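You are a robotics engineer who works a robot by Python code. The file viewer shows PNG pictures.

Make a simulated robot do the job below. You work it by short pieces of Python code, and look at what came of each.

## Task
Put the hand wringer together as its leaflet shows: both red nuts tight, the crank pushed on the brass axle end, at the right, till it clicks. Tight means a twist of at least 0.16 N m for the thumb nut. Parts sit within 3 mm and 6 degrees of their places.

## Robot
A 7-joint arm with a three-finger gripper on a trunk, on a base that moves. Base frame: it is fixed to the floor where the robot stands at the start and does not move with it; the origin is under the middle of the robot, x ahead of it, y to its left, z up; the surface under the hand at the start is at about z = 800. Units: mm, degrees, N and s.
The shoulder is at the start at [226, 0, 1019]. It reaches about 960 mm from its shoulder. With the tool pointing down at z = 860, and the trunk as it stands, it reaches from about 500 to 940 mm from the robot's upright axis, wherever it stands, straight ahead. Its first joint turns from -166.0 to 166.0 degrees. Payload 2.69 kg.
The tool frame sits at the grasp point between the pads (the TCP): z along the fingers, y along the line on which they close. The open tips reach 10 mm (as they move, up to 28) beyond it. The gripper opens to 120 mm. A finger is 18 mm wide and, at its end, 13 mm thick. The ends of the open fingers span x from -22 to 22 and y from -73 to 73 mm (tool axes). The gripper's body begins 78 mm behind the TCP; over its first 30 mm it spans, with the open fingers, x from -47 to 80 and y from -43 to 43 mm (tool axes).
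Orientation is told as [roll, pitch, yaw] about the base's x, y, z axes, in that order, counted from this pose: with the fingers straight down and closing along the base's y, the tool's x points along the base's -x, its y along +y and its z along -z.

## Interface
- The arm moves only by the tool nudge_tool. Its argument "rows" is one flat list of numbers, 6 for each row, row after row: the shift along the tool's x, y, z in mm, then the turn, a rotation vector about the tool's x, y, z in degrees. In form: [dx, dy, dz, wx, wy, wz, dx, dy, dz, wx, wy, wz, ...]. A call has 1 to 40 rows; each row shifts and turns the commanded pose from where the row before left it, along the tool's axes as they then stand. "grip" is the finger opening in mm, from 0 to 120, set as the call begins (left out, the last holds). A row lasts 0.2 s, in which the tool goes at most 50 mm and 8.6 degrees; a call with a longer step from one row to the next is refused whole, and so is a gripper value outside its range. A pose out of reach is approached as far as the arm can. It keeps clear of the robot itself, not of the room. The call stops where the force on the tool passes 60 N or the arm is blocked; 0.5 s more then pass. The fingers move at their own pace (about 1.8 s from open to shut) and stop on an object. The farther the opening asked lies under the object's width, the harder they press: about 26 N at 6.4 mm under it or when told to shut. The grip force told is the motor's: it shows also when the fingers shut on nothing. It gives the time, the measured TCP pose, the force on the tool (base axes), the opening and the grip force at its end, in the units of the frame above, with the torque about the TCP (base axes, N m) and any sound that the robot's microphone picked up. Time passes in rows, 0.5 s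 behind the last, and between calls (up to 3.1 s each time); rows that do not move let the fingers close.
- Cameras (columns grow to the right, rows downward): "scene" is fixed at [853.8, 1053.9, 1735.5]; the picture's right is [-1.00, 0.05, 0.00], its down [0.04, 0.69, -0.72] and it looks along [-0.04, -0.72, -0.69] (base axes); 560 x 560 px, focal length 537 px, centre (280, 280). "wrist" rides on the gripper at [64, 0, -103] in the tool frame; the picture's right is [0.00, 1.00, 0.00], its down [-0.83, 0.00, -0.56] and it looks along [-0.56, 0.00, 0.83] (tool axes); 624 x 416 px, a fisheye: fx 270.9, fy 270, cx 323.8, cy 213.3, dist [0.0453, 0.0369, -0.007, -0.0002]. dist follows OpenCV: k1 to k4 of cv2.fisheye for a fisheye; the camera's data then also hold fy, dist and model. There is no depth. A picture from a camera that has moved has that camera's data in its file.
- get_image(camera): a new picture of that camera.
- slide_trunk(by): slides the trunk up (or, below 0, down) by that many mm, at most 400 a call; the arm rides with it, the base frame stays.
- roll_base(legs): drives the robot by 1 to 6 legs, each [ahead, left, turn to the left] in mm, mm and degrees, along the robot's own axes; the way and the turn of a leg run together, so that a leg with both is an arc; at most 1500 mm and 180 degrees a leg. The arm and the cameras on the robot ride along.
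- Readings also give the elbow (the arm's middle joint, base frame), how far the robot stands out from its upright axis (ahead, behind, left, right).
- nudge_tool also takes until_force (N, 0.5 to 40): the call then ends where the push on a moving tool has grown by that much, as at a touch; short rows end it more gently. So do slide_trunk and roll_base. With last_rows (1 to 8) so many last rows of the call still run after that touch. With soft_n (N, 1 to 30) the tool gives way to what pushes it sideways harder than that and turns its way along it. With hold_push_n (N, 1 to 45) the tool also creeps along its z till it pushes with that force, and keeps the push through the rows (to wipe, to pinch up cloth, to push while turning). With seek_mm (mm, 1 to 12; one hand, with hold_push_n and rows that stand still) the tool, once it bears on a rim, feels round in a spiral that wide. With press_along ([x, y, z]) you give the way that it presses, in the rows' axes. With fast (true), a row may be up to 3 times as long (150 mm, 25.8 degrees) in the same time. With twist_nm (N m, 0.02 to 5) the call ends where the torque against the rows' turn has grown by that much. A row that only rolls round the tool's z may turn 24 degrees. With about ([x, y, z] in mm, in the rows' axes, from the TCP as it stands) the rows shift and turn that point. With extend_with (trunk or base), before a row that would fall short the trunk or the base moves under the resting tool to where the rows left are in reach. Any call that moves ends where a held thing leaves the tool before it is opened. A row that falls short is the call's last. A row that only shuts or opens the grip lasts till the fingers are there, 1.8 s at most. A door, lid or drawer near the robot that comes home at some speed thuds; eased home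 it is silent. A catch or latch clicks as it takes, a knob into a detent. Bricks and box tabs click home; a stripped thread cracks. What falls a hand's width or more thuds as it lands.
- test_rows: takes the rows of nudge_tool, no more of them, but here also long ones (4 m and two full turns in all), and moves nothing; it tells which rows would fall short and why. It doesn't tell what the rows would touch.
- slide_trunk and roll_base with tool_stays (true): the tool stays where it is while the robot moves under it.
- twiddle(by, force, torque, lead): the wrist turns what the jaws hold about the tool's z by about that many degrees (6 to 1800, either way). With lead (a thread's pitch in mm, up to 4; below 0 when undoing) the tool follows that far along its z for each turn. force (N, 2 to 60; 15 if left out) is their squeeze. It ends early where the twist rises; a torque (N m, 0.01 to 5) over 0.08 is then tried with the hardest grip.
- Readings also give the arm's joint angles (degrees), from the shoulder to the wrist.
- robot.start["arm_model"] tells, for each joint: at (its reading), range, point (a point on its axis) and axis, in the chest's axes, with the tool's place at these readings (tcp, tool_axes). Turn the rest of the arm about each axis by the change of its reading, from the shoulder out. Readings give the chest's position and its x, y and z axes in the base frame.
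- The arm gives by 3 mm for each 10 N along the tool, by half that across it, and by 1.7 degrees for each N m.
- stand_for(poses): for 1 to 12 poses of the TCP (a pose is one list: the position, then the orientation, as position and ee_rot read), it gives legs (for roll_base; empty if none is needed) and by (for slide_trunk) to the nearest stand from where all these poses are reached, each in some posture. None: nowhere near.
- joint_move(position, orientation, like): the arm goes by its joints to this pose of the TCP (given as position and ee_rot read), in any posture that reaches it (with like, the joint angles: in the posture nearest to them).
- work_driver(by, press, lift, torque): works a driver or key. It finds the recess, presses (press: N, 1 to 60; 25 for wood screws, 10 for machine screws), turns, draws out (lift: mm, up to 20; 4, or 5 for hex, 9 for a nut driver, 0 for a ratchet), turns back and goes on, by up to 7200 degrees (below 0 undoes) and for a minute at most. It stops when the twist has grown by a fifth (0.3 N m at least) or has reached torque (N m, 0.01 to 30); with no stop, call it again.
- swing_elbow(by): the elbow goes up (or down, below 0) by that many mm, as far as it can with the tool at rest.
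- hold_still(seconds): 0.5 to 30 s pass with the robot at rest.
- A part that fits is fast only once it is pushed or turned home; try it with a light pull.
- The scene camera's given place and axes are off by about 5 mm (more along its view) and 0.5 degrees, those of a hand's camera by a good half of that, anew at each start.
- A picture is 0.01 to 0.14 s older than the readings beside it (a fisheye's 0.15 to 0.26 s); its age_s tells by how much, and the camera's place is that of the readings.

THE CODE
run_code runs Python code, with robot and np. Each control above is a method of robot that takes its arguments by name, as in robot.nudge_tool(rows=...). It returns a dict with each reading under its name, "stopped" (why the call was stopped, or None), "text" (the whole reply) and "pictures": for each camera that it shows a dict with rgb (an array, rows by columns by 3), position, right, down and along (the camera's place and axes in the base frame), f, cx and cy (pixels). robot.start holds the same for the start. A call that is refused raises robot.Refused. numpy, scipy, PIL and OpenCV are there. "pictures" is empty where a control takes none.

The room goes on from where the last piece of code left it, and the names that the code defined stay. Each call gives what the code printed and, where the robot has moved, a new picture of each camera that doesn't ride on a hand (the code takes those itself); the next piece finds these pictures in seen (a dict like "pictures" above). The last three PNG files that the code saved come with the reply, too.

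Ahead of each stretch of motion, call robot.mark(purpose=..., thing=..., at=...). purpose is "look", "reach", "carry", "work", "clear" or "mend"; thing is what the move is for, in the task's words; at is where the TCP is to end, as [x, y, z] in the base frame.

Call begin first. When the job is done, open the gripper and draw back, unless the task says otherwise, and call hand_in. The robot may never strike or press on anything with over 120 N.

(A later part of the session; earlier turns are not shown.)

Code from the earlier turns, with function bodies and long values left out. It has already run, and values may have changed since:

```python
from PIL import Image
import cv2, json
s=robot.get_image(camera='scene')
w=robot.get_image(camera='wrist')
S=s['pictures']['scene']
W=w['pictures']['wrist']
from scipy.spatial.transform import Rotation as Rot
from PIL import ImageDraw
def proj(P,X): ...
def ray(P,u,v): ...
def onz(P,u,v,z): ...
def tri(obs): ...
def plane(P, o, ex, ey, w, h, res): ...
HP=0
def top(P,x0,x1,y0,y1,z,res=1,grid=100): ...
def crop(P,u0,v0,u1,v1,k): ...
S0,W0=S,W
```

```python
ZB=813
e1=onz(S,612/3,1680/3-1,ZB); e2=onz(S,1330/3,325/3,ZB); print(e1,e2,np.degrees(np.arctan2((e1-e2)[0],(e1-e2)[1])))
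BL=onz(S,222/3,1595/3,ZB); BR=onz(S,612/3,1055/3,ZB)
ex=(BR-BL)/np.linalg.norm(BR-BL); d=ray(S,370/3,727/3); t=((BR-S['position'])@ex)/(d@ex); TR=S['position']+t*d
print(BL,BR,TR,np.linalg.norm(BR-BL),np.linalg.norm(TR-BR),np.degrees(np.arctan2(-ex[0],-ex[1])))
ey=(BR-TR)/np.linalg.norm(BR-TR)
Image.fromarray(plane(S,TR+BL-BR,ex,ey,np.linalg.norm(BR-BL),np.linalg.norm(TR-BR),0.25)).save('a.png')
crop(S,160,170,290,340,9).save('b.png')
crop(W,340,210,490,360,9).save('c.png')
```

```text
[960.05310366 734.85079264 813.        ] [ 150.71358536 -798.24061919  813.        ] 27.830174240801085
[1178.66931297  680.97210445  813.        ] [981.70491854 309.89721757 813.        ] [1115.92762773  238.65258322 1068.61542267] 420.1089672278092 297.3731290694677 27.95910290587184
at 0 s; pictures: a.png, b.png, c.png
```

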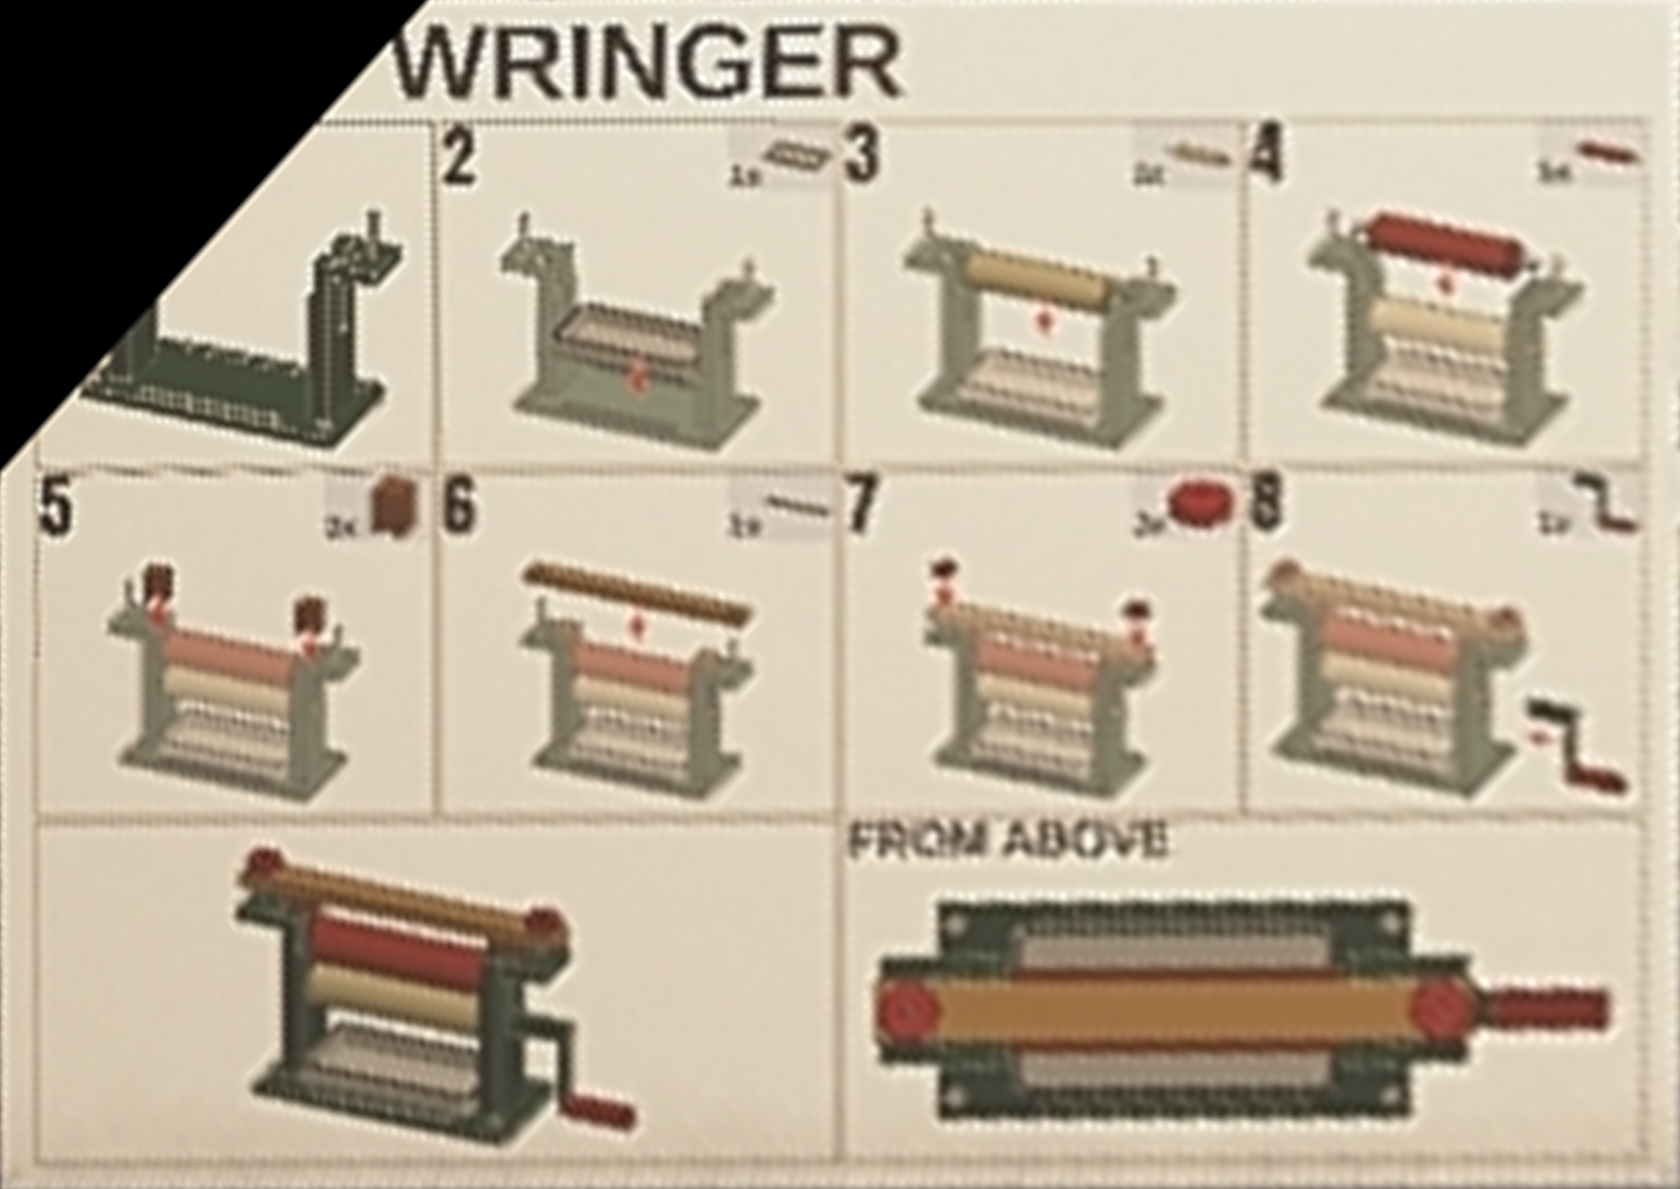

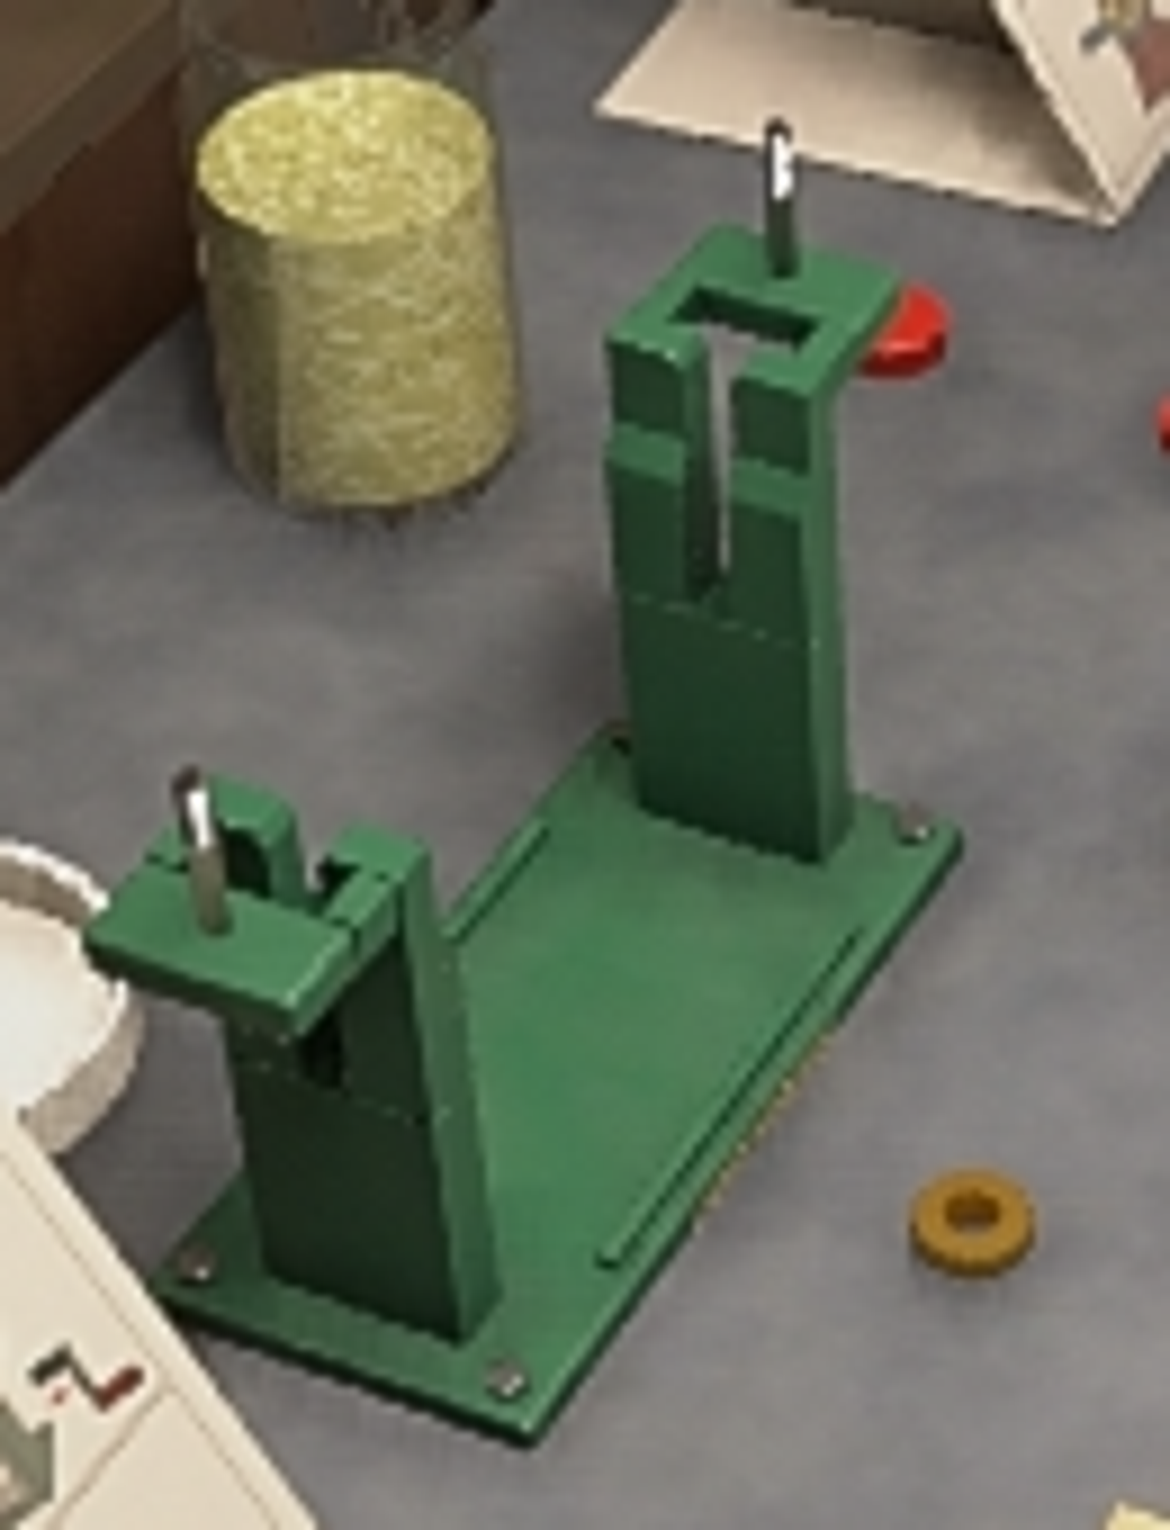

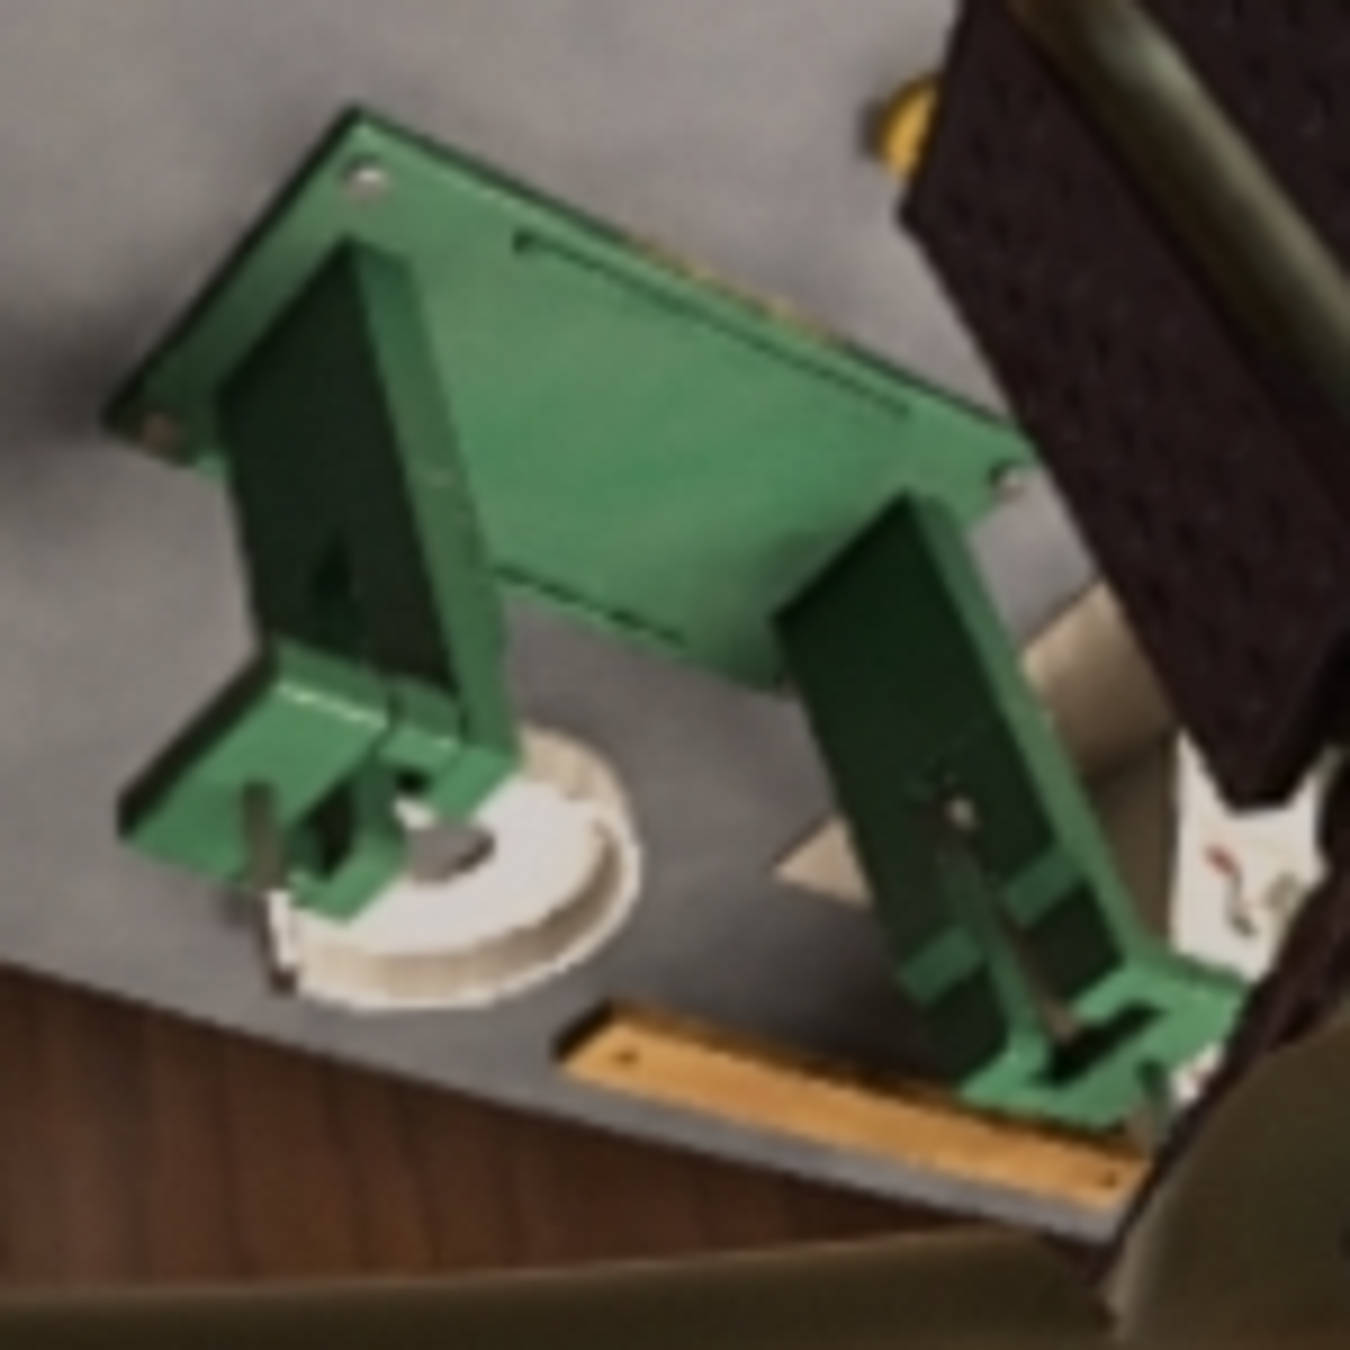

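```python
TH=-27.9
def Rz(a): return Rot.from_euler('z',a,degrees=True).as_matrix()
RB=Rz(TH); U=RB[:,0]; V=RB[:,1]; Z=np.array([0,0,1.])
def B(p): return np.asarray(p,float)@RB.T      # bench -> base
def b_(p): return np.asarray(p,float)@RB       # base -> bench
np.set_printoptions(precision=1,suppress=True,linewidth=160)
cs=lambda x,y:(160+x/9,170+y/9)
cw=lambda x,y:(340+x/9,210+y/9)
for n,a,b in [('screw fr',(912,828),(368,180)),('screw fl',(505,1378),(1010,480)),('screw br',(618,745),(155,430)),('studR top',(779,124),(285,985)),('studR base',(787,272),(258,790)),('ear corner',(897,270),(278,680)),('ear back',(722,228),(120,835)),('postR top in front',(812,392),(520,765)),('postR top in back',(610,335),(345,918)),('postL top in front',(425,848),(1125,965)),('postL top in back',(215,772),(962,1090)),('studL base',(213,930),(1143,1065)),('postR foot in front',(822,862),(410,262))]:
    X,e=tri([(S,*cs(*a)),(W,*cw(*b))]); print(n,b_(X),e)
for n,p in [('bar hole1',(625,1057)),('bar hole2',(1103,1178)),('c1',(618,1020)),('c2',(562,1068))]:
    print(n,b_(onz(W,*cw(*p),825)))
print('back edge',b_(onz(W,*cw(0,965),813)),b_(onz(W,*cw(1100,1240),813)))
print('front',b_(e1),b_(e2),'leaf',b_(BL),b_(BR),b_(TR), b_(onz(W,*cw(778,872),814)))
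AM=robot.start['arm_model']
def fk(q):
    R=np.eye(3); t=np.zeros(3); pts=[]; axs=[]
    for i in range(7):
        a=np.array(AM['axis'][i]); a=a/np.linalg.norm(a); p=np.array(AM['point'][i])
        pts.append(R@p+t); axs.append(R@a)
        Ri=Rot.from_rotvec(a*np.radians(q[i]-AM['at'][i])).as_matrix()
        t=R@(p-Ri@p)+t; R=R@Ri
    return R@np.array(AM['tcp'])+t, R@np.array(AM['tool_axes']).T, np.array(pts), np.array(axs)
print(fk([0]*7))
```

```text
screw fr [732.5 430.7 825. ] [array([0.3, 0.2]), array([-0.2,  0.3])]
screw fl [733.8 658.2 823.9] [array([0.2, 0.2]), array([-0.1,  0.2])]
screw br [827.  431.  821.3] [array([0.3, 0.2]), array([-0.2,  0.4])]
studR top [ 777.8  404.7 1030. ] [array([0.5, 0.6]), array([-0.5,  1. ])]
studR base [777.6 405.1 984.2] [array([0.4, 0.5]), array([-0.4,  0.8])]
ear corner [751.3 391.1 983.1] [array([0.7, 0.7]), array([-0.6,  1.3])]
ear back [804.8 391.  981.3] [array([0.4, 0.5]), array([-0.4,  0.8])]
postR top in front [748.7 447.9 983.7] [array([0.2, 0.2]), array([-0.2,  0.3])]
postR top in back [807.4 447.9 982.5] [array([0.5, 0.6]), array([-0.4,  0.8])]
postL top in front [751.5 639.2 981.2] [array([0.2, 0.1]), array([-0.1,  0.2])]
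postL top in back [807.7 639.  982.3] [array([0.6, 0.6]), array([-0.3,  0.7])]
studL base [781.9 683.1 980.6] [array([0.1, 0. ]), array([-0.,  0.])]
postR foot in front [748.5 454.5 825.3] [array([0.4, 0.3]), array([-0.2,  0.4])]
bar hole1 [1004.4  742.9  825. ]
bar hole2 [1005.9 1011.5  825. ]
c1 [986.7 724.2 825. ]
c2 [1018.7  725.6  825. ]
back edge [1060.5  522.7  813. ] [1060.3 1080.1  813. ]
front [ 504.6 1098.7  813. ] [ 506.7 -634.9  813. ] leaf [ 723.  1153.4  813. ] [722.6 733.2 813. ] [ 874.5  733.1 1068.6] [908.3 731.3 814. ]
(array([  99.9,   -0.1, -955.4]), array([[-1.,  0., -0.],
       [ 0.,  1., -0.],
       [ 0., -0., -1.]]), array([[ 100. ,    0. ,  100. ],
       [ 100. ,    0. ,    0. ],
       [ 100. ,   -0. , -107.9],
       [ 135.2,   -0. , -360. ],
       [  99.9,    0. , -475.2],
       [  99.9,   -0.1, -720. ],
       [ 100. ,   -0.1, -790. ]]), array([[ 0.,  0., -1.],
       [-0., -1.,  0.],
       [-0., -0., -1.],
       [-0., -1.,  0.],
       [ 0., -0., -1.],
       [-0., -1.,  0.],
       [-0., -0., -1.]]))
at 0 s; pictures: none, as the robot has not moved
```

```python
from scipy.spatial.transform import Slerp
from scipy.optimize import least_squares
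R0=np.diag([-1.,1,-1])
st=robot.start; LOG=[]; PICS={}
def Rof(r): return Rot.from_euler('xyz',r['ee_rot'],degrees=True).as_matrix()@R0
def cur(): return b_(st['position']), RB.T@Rof(st)     # bench frame
def Rt(yaw,tu=0,tv=0):  # tool attitude in the bench frame; tu,tv: lean about u, v
    return Rot.from_euler('xy',[tu,tv],degrees=True).as_matrix()@Rz(yaw)@R0
def show(r=None):
    r=r or st; p=b_(r['position']); R=RB.T@Rof(r)
    e=Rot.from_matrix(R@R0).as_euler('zxy',degrees=True)
    xy=r['robot x, y, heading']
    print('t',r['t'],'tcp',p,'yaw,tu,tv',e,'F',b_(r['force']),'T',np.round(b_(r['wrist_torque']),2).tolist(),'gap',r['finger_gap'],r['finger_force'],'stop',r['stopped'])
    print('   q',r['joint angles'],'elbow',b_(r['elbow']),'base',b_([xy[0],xy[1],0])[:2],round(xy[2]-TH,1),'trunk',r['trunk travel left (down, up)'])
    known=('t:','position','ee_rot','force:','wrist_torque','finger_','joint angles','elbow','trunk travel','robot x','stands out','chest ')
    ex=[l for l in r['text'].split('\n') if not l.startswith(known)]
    if ex: print('   ',ex)
def upd(r,pr=True):
    global st
    st=r; LOG.append({k:v for k,v in r.items() if k!='pictures'})
    if pr: show(r)
    return r
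def toB(P):
    Q=dict(P)
    for k in ('position','right','down','along'): Q[k]=b_(P[k])
    return Q
def wpic(name):
    P=toB(robot.get_image(camera='wrist')['pictures']['wrist']); P['tcp'],P['R']=cur(); P['gap']=st['finger_gap']; PICS[name]=P; return P
def spic(name=None):
    P=toB(robot.get_image(camera='scene')['pictures']['scene'])
    if name: PICS[name]=P
    return P
PICS['s0']=toB(S0); PICS['w0']=toB(W0); PICS['w0']['tcp'],PICS['w0']['R']=cur(); PICS['w0']['gap']=120
def big(P,k=2): return Image.fromarray(P['rgb']).resize((P['rgb'].shape[1]*k,P['rgb'].shape[0]*k),Image.BICUBIC)
def leg_to(u,v,h=0):
    x,y,hd=st['robot x, y, heading']; d=Rz(-hd)@(B([u,v,0])-[x,y,0]); th=TH+h-hd
    if abs(th)>1e-3: d=Rz(-th/2)@d*(np.radians(th/2)/np.sin(np.radians(th/2)))
    return [float(d[0]),float(d[1]),float(th)]
def mark(purpose,thing,p): robot.mark(purpose=purpose,thing=thing,at=[float(x) for x in np.round(B(p),1)])
def rows_from(poses,p0,Rc):
    rows=[]
    for p,R in poses:
        rows+=list(Rc.T@(p-p0))+list(Rot.from_matrix(Rc.T@R).as_rotvec(degrees=True)); p0,Rc=p,R
    return [float(x) for x in rows]
def path(wps,vmax=42,wmax=8.0,blend=40,start=None,vend=None):
    # wps: list of (p,R or None); rounded corners, eased ends; gives poses, one per row
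    p0,Rc=start or cur(); P=[p0]; Rs=[Rc]
    for p,R in wps:
        P.append(np.asarray(p,float)); Rs.append(Rs[-1] if R is None else R)
    P=np.array(P); n=len(P)-1
    sl=Slerp(np.arange(n+1),Rot.from_matrix(np.array(Rs)))
    L=np.linalg.norm(np.diff(P,axis=0),axis=1)
    s=np.linspace(0,n,400*n+1); X=np.stack([np.interp(s,np.arange(n+1),P[:,k]) for k in range(3)],1)
    for i in range(1,n):
        if min(L[i-1],L[i])<1e-6: continue
        bl=min(blend,0.45*L[i-1],0.45*L[i]); a=bl/L[i-1]; c=bl/L[i]
        A=P[i]+(P[i-1]-P[i])*a; C=P[i]+(P[i+1]-P[i])*c
        m=(s>i-a)&(s<i+c); t=np.where(s[m]<i,0.5*(s[m]-(i-a))/a,0.5+0.5*(s[m]-i)/c)[:,None]
        X[m]=(1-t)**2*A+2*t*(1-t)*P[i]+t**2*C
    RR=sl(s); dw=np.degrees((RR[:-1].inv()*RR[1:]).magnitude()); dx=np.linalg.norm(np.diff(X,axis=0),axis=1)
    c=np.concatenate([[0],np.cumsum(np.maximum(dx/vmax,dw/wmax)+1e-9)]); T=c[-1]
    N=max(2,int(np.ceil(T+1.2)))
    w=np.ones(N); w[0]=0.5; w[-1]=0.35
    if N>4: w[-2]=0.75; 
    while T*w.max()/w.sum()>1.0:
        w=np.insert(w,len(w)//2,1.0)
    cc=np.cumsum(w)/w.sum()*T; ss=np.clip(np.interp(cc,c,s),0,n)
    Xs=np.stack([np.interp(ss,s,X[:,k]) for k in range(3)],1)
    return list(zip(Xs,sl(ss).as_matrix()))
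def go(wps,grip=None,vmax=42,wmax=8.0,blend=40,test=False,hold=0,pr=True,**kw):
    poses=path(wps,vmax,wmax,blend); rows=rows_from(poses,*cur())+[0.]*6*hold
    if test:
        print(len(rows)//6,robot.test_rows(rows=rows[:240])['text']); return
    assert len(rows)<=240,len(rows)//6
    if grip is not None: kw['grip']=grip
    return upd(robot.nudge_tool(rows=rows,**kw),pr)
def ik(p,R,base,zc=1019.6,q0=None,w=0.05):
    # base=(u,v,heading in bench frame)
    Rc=Rz(base[2]); c=np.array([base[0],base[1],0])+Rc@[126.8,0,0]+[0,0,zc]
    q0=np.array(q0 if q0 is not None else st['joint angles'],float); lo,hi=np.array(AM['range']).T
    def f(q):
        t,Rq,_,_=fk(q)
        return np.concatenate([Rc@t+c-p,3*Rot.from_matrix((Rc@Rq).T@R).as_rotvec(degrees=True),w*(q-q0)*0.2])
    s=least_squares(f,np.clip(q0,lo+.1,hi-.1),bounds=(lo,hi)); t,Rq,pts,_=fk(s.x)
    return s.x,np.linalg.norm(f(s.x)[:6]),pts@Rc.T+c
base=(60,250,0)
for p in [(618,329,950),(618,329,825),(779,530,1040),(779,530,835),(656,66,850),(571,55,850),(571,55,1000),(779,544,1060)]:
    q,e,pts=ik(np.array(p),Rt(90),base); print(p,q,round(e,1),pts[3])
print(leg_to(60,250))
mark('reach','drip tray',[630,168,1173])
upd(robot.roll_base(legs=[leg_to(60,250)]))
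P=wpic('w1'); big(P).save('a.png')
```

```text
(618, 329, 950) [-86.9 119.3  73.4 128.1  57.2  83.9  46.2] 0.0 [ 337.5  556.6 1204.6]
(618, 329, 825) [-81.7 103.7  88.3 134.6  78.9  81.6  37.7] 0.0 [ 372.4  590.6 1106.1]
(779, 530, 1040) [-69.6 113.7  80.7  72.8  69.4 105.1  82.1] 0.0 [ 433.4  544.7 1169.5]
(779, 530, 835) [-73.6  98.7  91.7  87.6  81.2  88.7  76.3] 0.0 [ 421.   581.6 1073. ]
(656, 66, 850) [-35.  113.1  92.6 120.7  71.1  76.4   7.2] 0.0 [ 578.8  411.7 1159.1]
(571, 55, 850) [-34.6 122.9  92.1 133.2  65.9  66.8  -3. ] 0.0 [ 556.2  392.7 1214.2]
(571, 55, 1000) [-40.5 124.   68.8 122.8  50.7  87.1   2.2] 0.0 [ 529.6  414.4 1231.4]
(779, 544, 1060) [-68.6 114.8  80.3  68.1  69.7 107.4  85.2] 0.0 [ 437.5  539.2 1176. ]
[120.95566912331708, 230.5713400798146, -28.099999999999998]
t 2.6 tcp [ 628.3  160.1 1171.8] yaw,tu,tv [-0.4  0.   0. ] F [ 0.3  0.6 -0.8] T [-0.04, 0.01, 0.0] gap 120.0 0.1 stop None
   q [-50.4, 123.5, 52.9, 98.2, 47.1, 114.9, 110.8] elbow [ 494.2  450.  1235.3] base [ 61.2 243.1] -0.5 trunk [-596.0, 17.0]
at 3 s; pictures: scene, a.png
```

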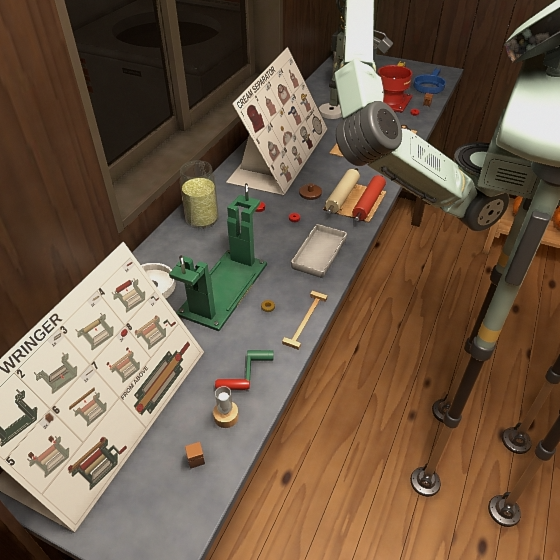

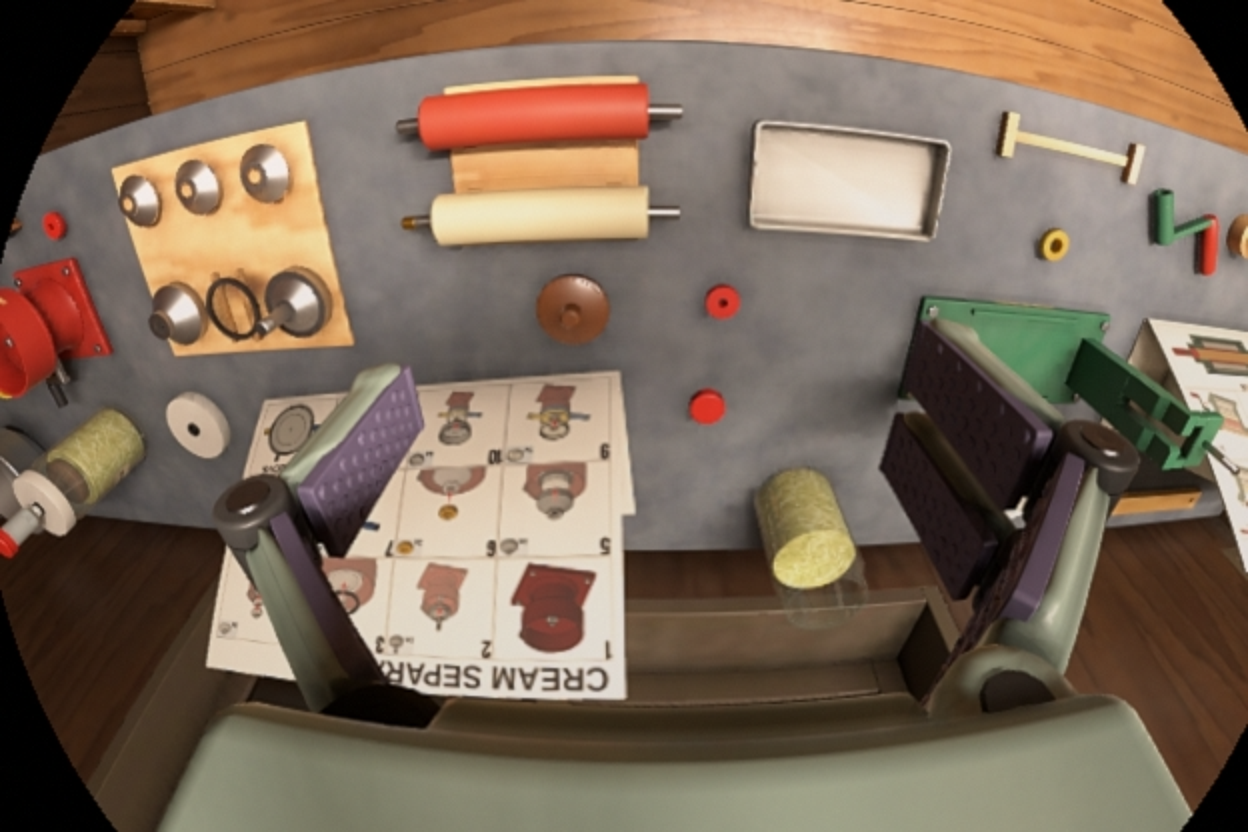

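```python
w0,w1,s0=PICS['w0'],PICS['w1'],PICS['s0']
def topb(P,u0,u1,v0,v1,z,res=0.25,grid=20):
    im=Image.fromarray(plane(P,[u1,v1,z],[0,-1,0],[-1,0,0],v1-v0,u1-u0,res)); d=ImageDraw.Draw(im,'RGBA')
    if grid:
        for x in np.arange(np.ceil(u0/grid)*grid,u1,grid):
            d.line([(0,(u1-x)/res),(im.size[0],(u1-x)/res)],fill=(0,255,255,70),width=1); d.text((2,(u1-x)/res),str(int(x)),fill=(255,255,0))
        for y in np.arange(np.ceil(v0/grid)*grid,v1,grid):
            d.line([((v1-y)/res,0),((v1-y)/res,im.size[1])],fill=(0,255,255,70),width=1); d.text(((v1-y)/res+2,2),str(int(y)),fill=(255,255,0))
    return im
def stack(ims,horiz=False):
    if horiz:
        o=Image.new('RGB',(sum(i.size[0] for i in ims),max(i.size[1] for i in ims))); x=0
        for i in ims: o.paste(i,(x,0)); x+=i.size[0]
    else:
        o=Image.new('RGB',(max(i.size[0] for i in ims),sum(i.size[1] for i in ims))); y=0
        for i in ims: o.paste(i,(0,y)); y+=i.size[1]
    return o
stack([topb(P,540,700,220,440,833,0.35) for P in (w0,w1,s0)]).save('a.png')
stack([topb(P,520,700,-80,220,848,0.35) for P in (w0,w1,s0)]).save('b.png')
for n,a,b in [('nut',(584,378),(723,302)),('cap',(534,454),(708,407)),('brass',(338,183),(403,223)),('cream l',(580,290),(680,212)),('red r',(373,95),(398,127)),('red l',(625,208),(682,111)),('screw',(762,460),(932,311)),('tray c',(686,246),(758,122)),('tray c',(788,404),(935,240)),('tray c',(635,326),(750,228)),('tray c',(837,336),(950,143))]:
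    X,e=tri([(w0,a[0]/2,a[1]/2),(w1,b[0]/2,b[1]/2)]); print(n,X,e)
```

```text
nut [738.5 226.4 810.6] [array([0.3, 0.2]), array([-0.3, -0. ])]
cap [855.8 218.4 803.2] [array([0.6, 0.4]), array([-0.8, -0.1])]
brass [651.5 -52.2 828.8] [array([0.3, 0.1]), array([-0.3,  0. ])]
cream l [654.8 184.6 817.4] [array([0.5, 0.3]), array([-0.6, -0. ])]
red r [570.2 -46.7 823. ] [array([0.5, 0.2]), array([-0.5,  0.1])]
red l [571.4 186.  812.4] [array([0.1, 0. ]), array([-0.1, -0. ])]
screw [740.7 440.  807.5] [array([-0.3, -0.3]), array([0.4, 0.1])]
tray c [578.5 250.  801. ] [array([ 0., -0.]), array([-0., -0.])]
tray c [669.9 426.8 803.3] [array([0.3, 0.2]), array([-0.4, -0.1])]
tray c [672.7 248.9 793. ] [array([0.5, 0.4]), array([-0.7, -0.1])]
tray c [578.8 417.8 815.5] [array([0.3, 0.2]), array([-0.4, -0.1])]
at 3 s; pictures: a.png, b.png
```

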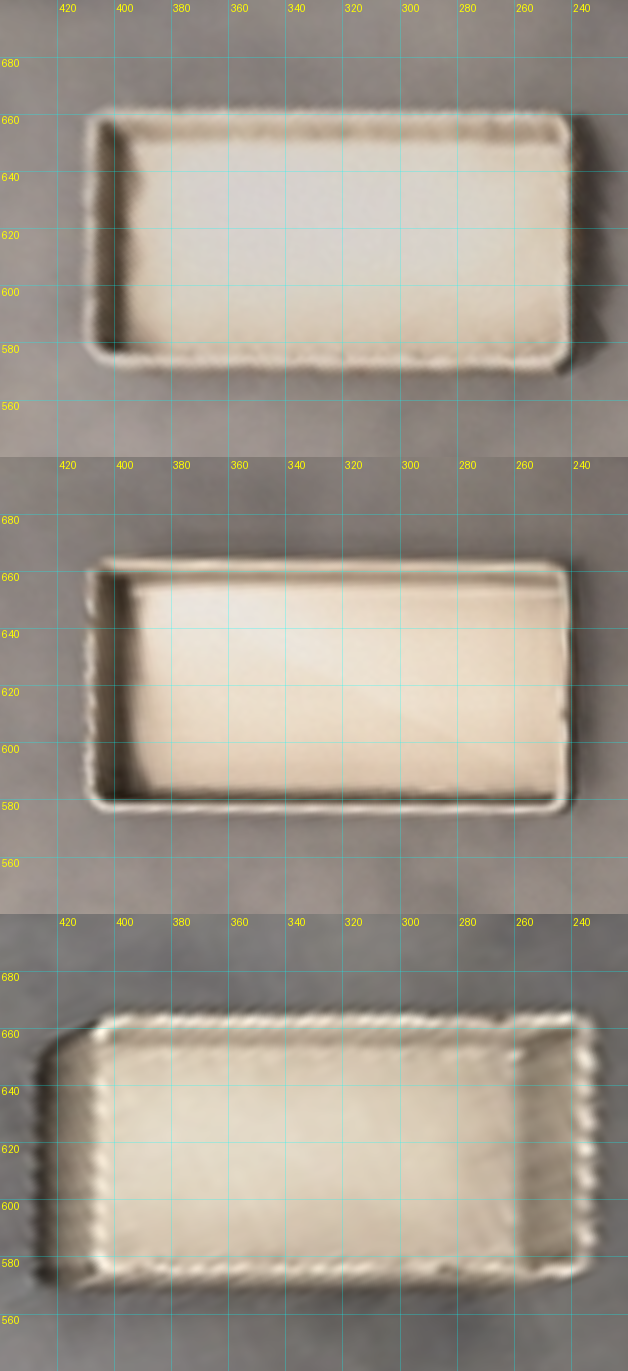

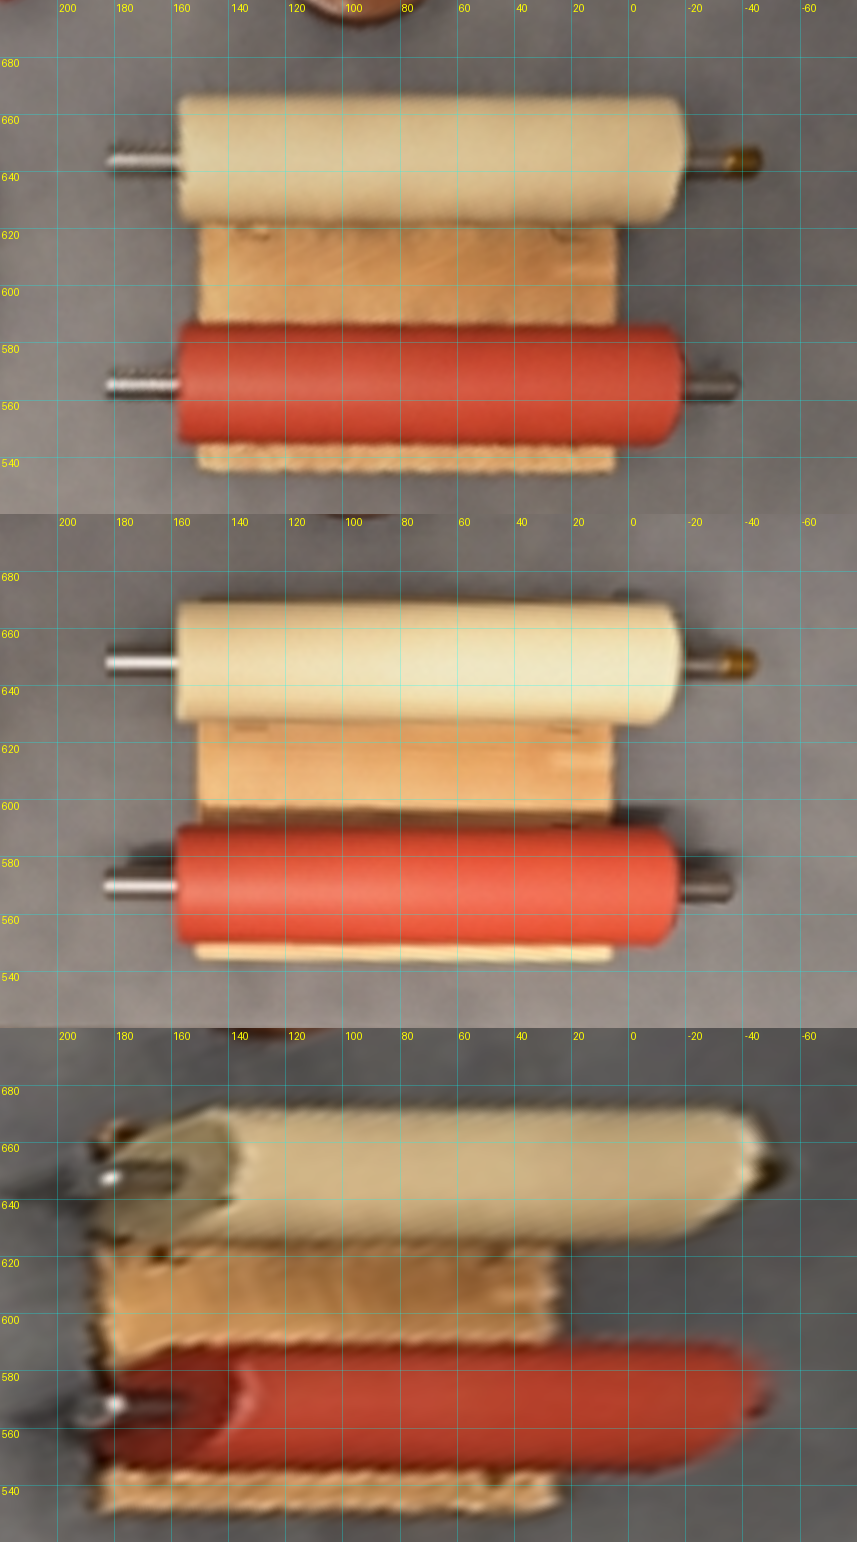

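```python
def camtool(P):
    R=P['R']; return R.T@(P['position']-P['tcp']), R.T@np.stack([P['right'],P['down'],P['along']],1)
for P in (w0,w1):
    t,R=camtool(P); print(np.round(t,2).tolist(),np.round(R,4).tolist())
crop(w1,100,160,240,300,8).save('b.png'); crop(w1,420,145,560,305,8).save('c.png')
mark('reach','drip tray',[619,335,845])
go([([622,290,1060],Rt(90))],grip=108)
P=wpic('w2'); big(P).save('a.png'); t,R=camtool(P); print(np.round(t,2).tolist(),np.round(R,4).tolist())
```

```text
[64.3, -1.5, -105.0] [[0.0037, -0.8325, -0.5539], [1.0, 0.0042, 0.0003], [0.0021, -0.5539, 0.8325]]
[63.63, -1.21, -104.0] [[0.0037, -0.8317, -0.5553], [1.0, 0.0036, 0.0012], [0.001, -0.5553, 0.8317]]
t 5.6 tcp [ 622.3  290.7 1061.2] yaw,tu,tv [90.  -0.2 -0.1] F [-0.   0.2 -0.6] T [0.02, -0.01, 0.01] gap 107.9 0.0 stop None
   q [-76.3, 114.0, 57.2, 116.9, 52.7, 104.7, 36.7] elbow [ 393.8  548.4 1181.9] base [ 61.3 243.4] -0.5 trunk [-596.0, 17.0]
    ["joints allow a turn about the tool's z of: [140.0, 0.0]"]
[64.04, 1.07, -102.28] [[0.0066, -0.8305, -0.5571], [1.0, 0.0066, 0.0018], [0.0022, -0.5571, 0.8305]]
at 6 s; pictures: scene, b.png, c.png, a.png
```

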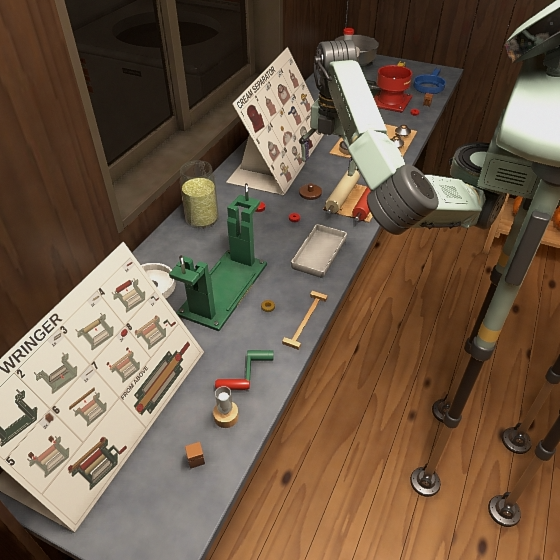

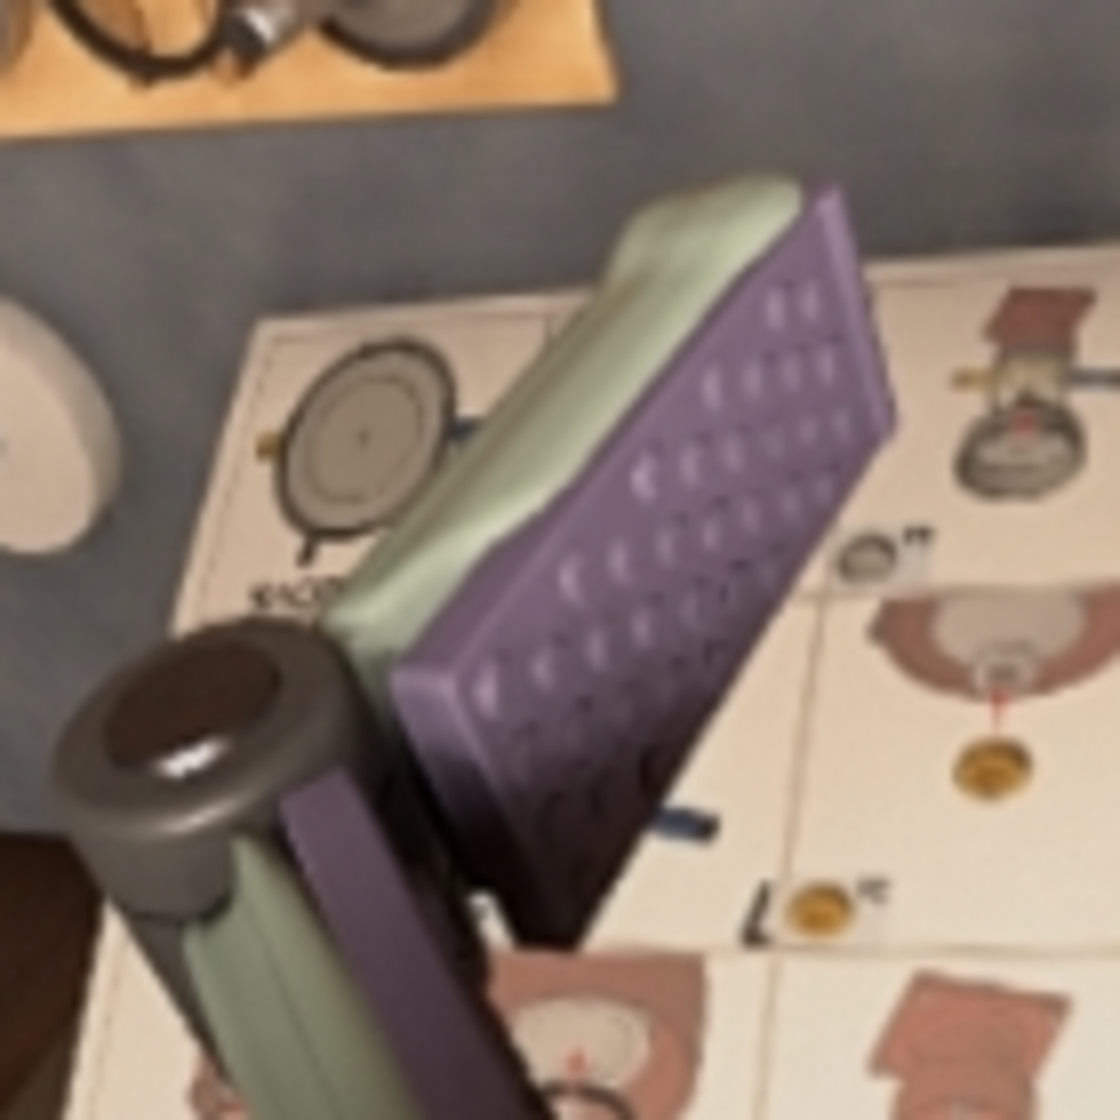

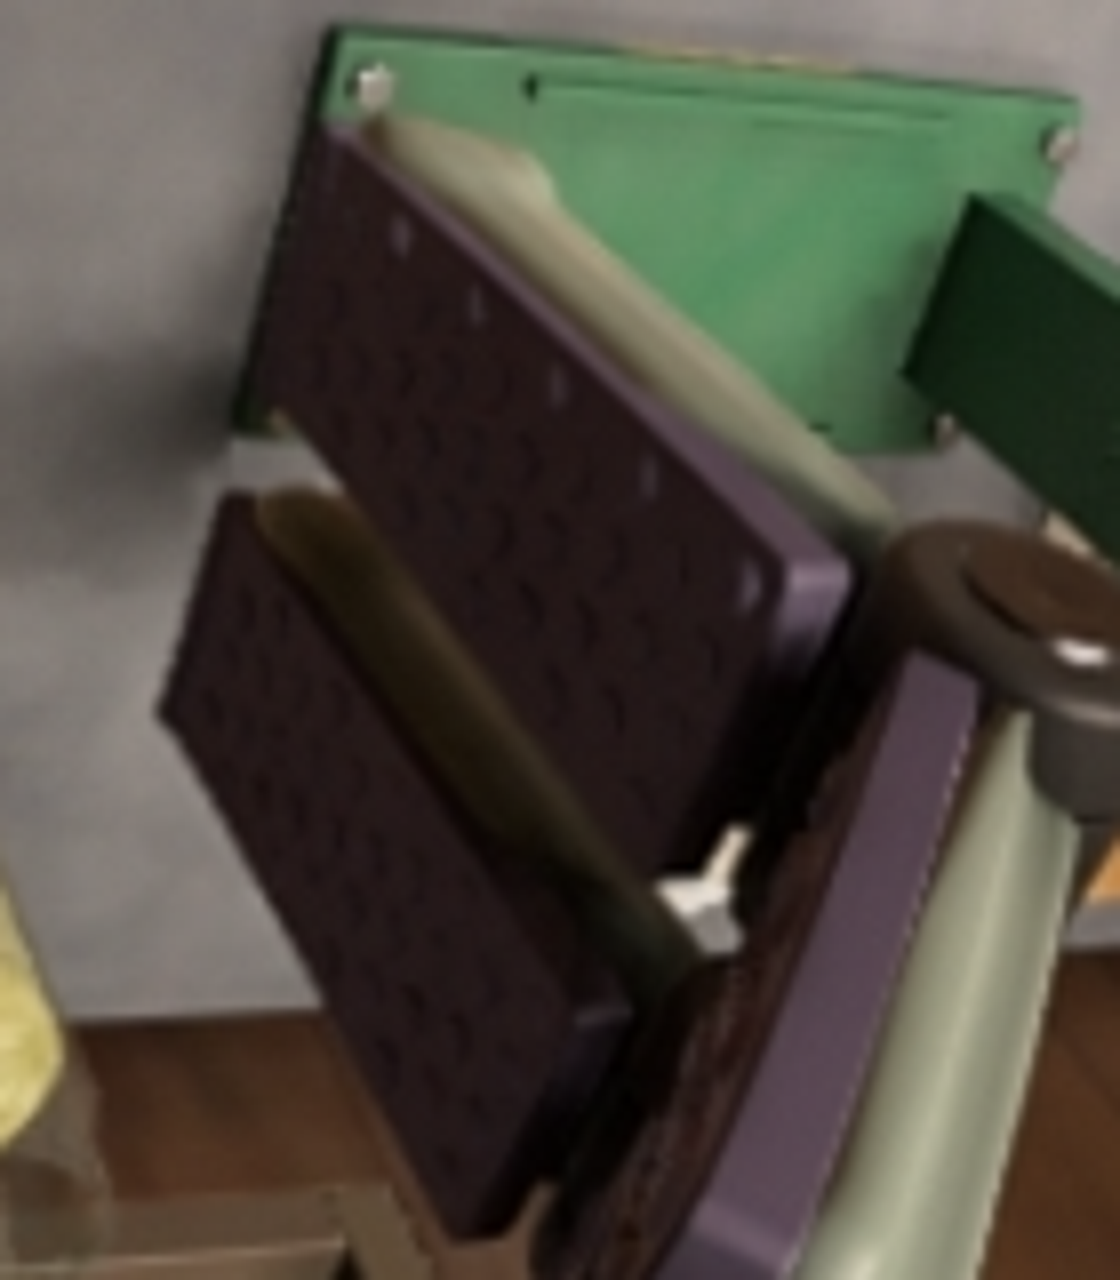

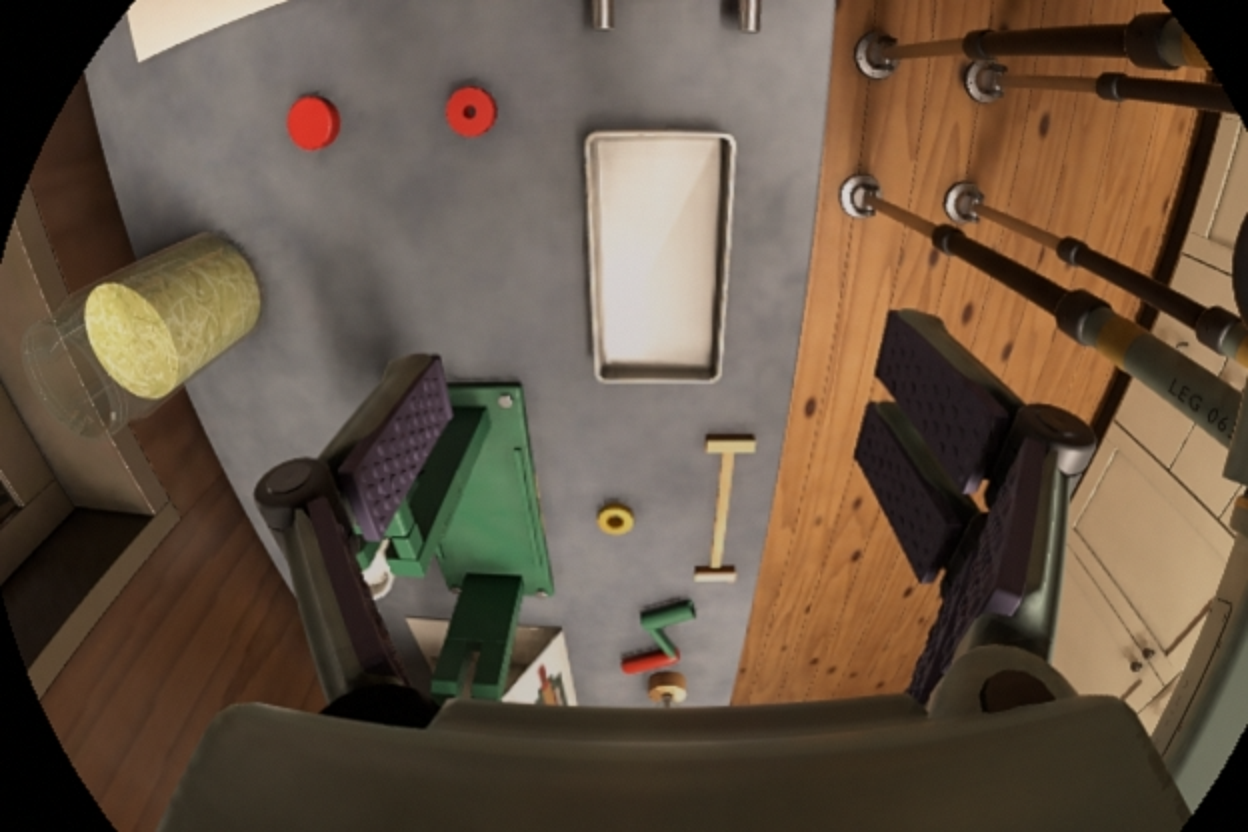

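```python
w2=PICS['w2']
tN=np.array([64,0,-103.]); a=np.arctan2(0.5555,0.8315)
RN=np.array([[0,-np.cos(a),-np.sin(a)],[1,0,0],[0,-np.sin(a),np.cos(a)]])
def camT(t=tN,R=RN,rgb=None):
    return dict(position=t,right=R[:,0],down=R[:,1],along=R[:,2],f=270.9,fy=270.0,cx=323.8,cy=213.3,dist=w2['dist'],model='fisheye',rgb=rgb)
FP=np.array([[9,-60,10],[-9,-60,10],[22,60,10],[4,60,10],[-4,60,10],[-22,60,10.]])
FO=np.array([[204.75,183.4],[212.1,213.1],[461.25,160.6],[451.3,195],[447.75,206.9],[439.6,234.4]])
print(proj(camT(),FP)-FO)
def ony(P,u,v,y,ax=1):
    d=ray(P,u,v); return P['position']+d*(y-P['position'][ax])/d[ax]
for p,o in zip(FP,FO): print(p,ony(camT(),*o,p[1]))
for o,y in [((440/2,356/2),-54),((453/2,412/2),-54),((889/2,311/2),54),((875/2,373/2),54),((869/2,403/2),54),((854/2,457/2),54)]: print(ony(camT(),*o,y))
stack([topb(P,540,700,220,440,833,0.25) for P in (w1,w2)]).save('a.png')
stack([topb(P,700,860,400,700,823,0.25) for P in (w0,w2)]).save('b.png')
stack([topb(P,700,860,400,700,823,0.25) for P in (w1,s0)]).save('c.png')
```

```text
[[-3.3 -4.7]
 [-3.  -3.7]
 [-9.5 -6.5]
 [-7.3 -7.4]
 [-7.1 -5.7]
 [-6.5 -5.2]]
[  9. -60.  10.] [  5.1 -60.   12.3]
[ -9. -60.  10.] [-12.8 -60.   12.2]
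[22. 60. 10.] [23. 60. -0.]
[ 4. 60. 10.] [ 4.9 60.   1. ]
[-4. 60. 10.] [-1.9 60.   1.3]
[-22.  60.  10.] [-18.9  60.    1.4]
[  4.7 -54.   19. ]
[-13.1 -54.   19.7]
[22.9 54.   5.2]
[ 6.9 54.   5.4]
[-1.1 54.   4.8]
[-18.1  54.    5.5]
at 6 s; pictures: a.png, b.png, c.png
```

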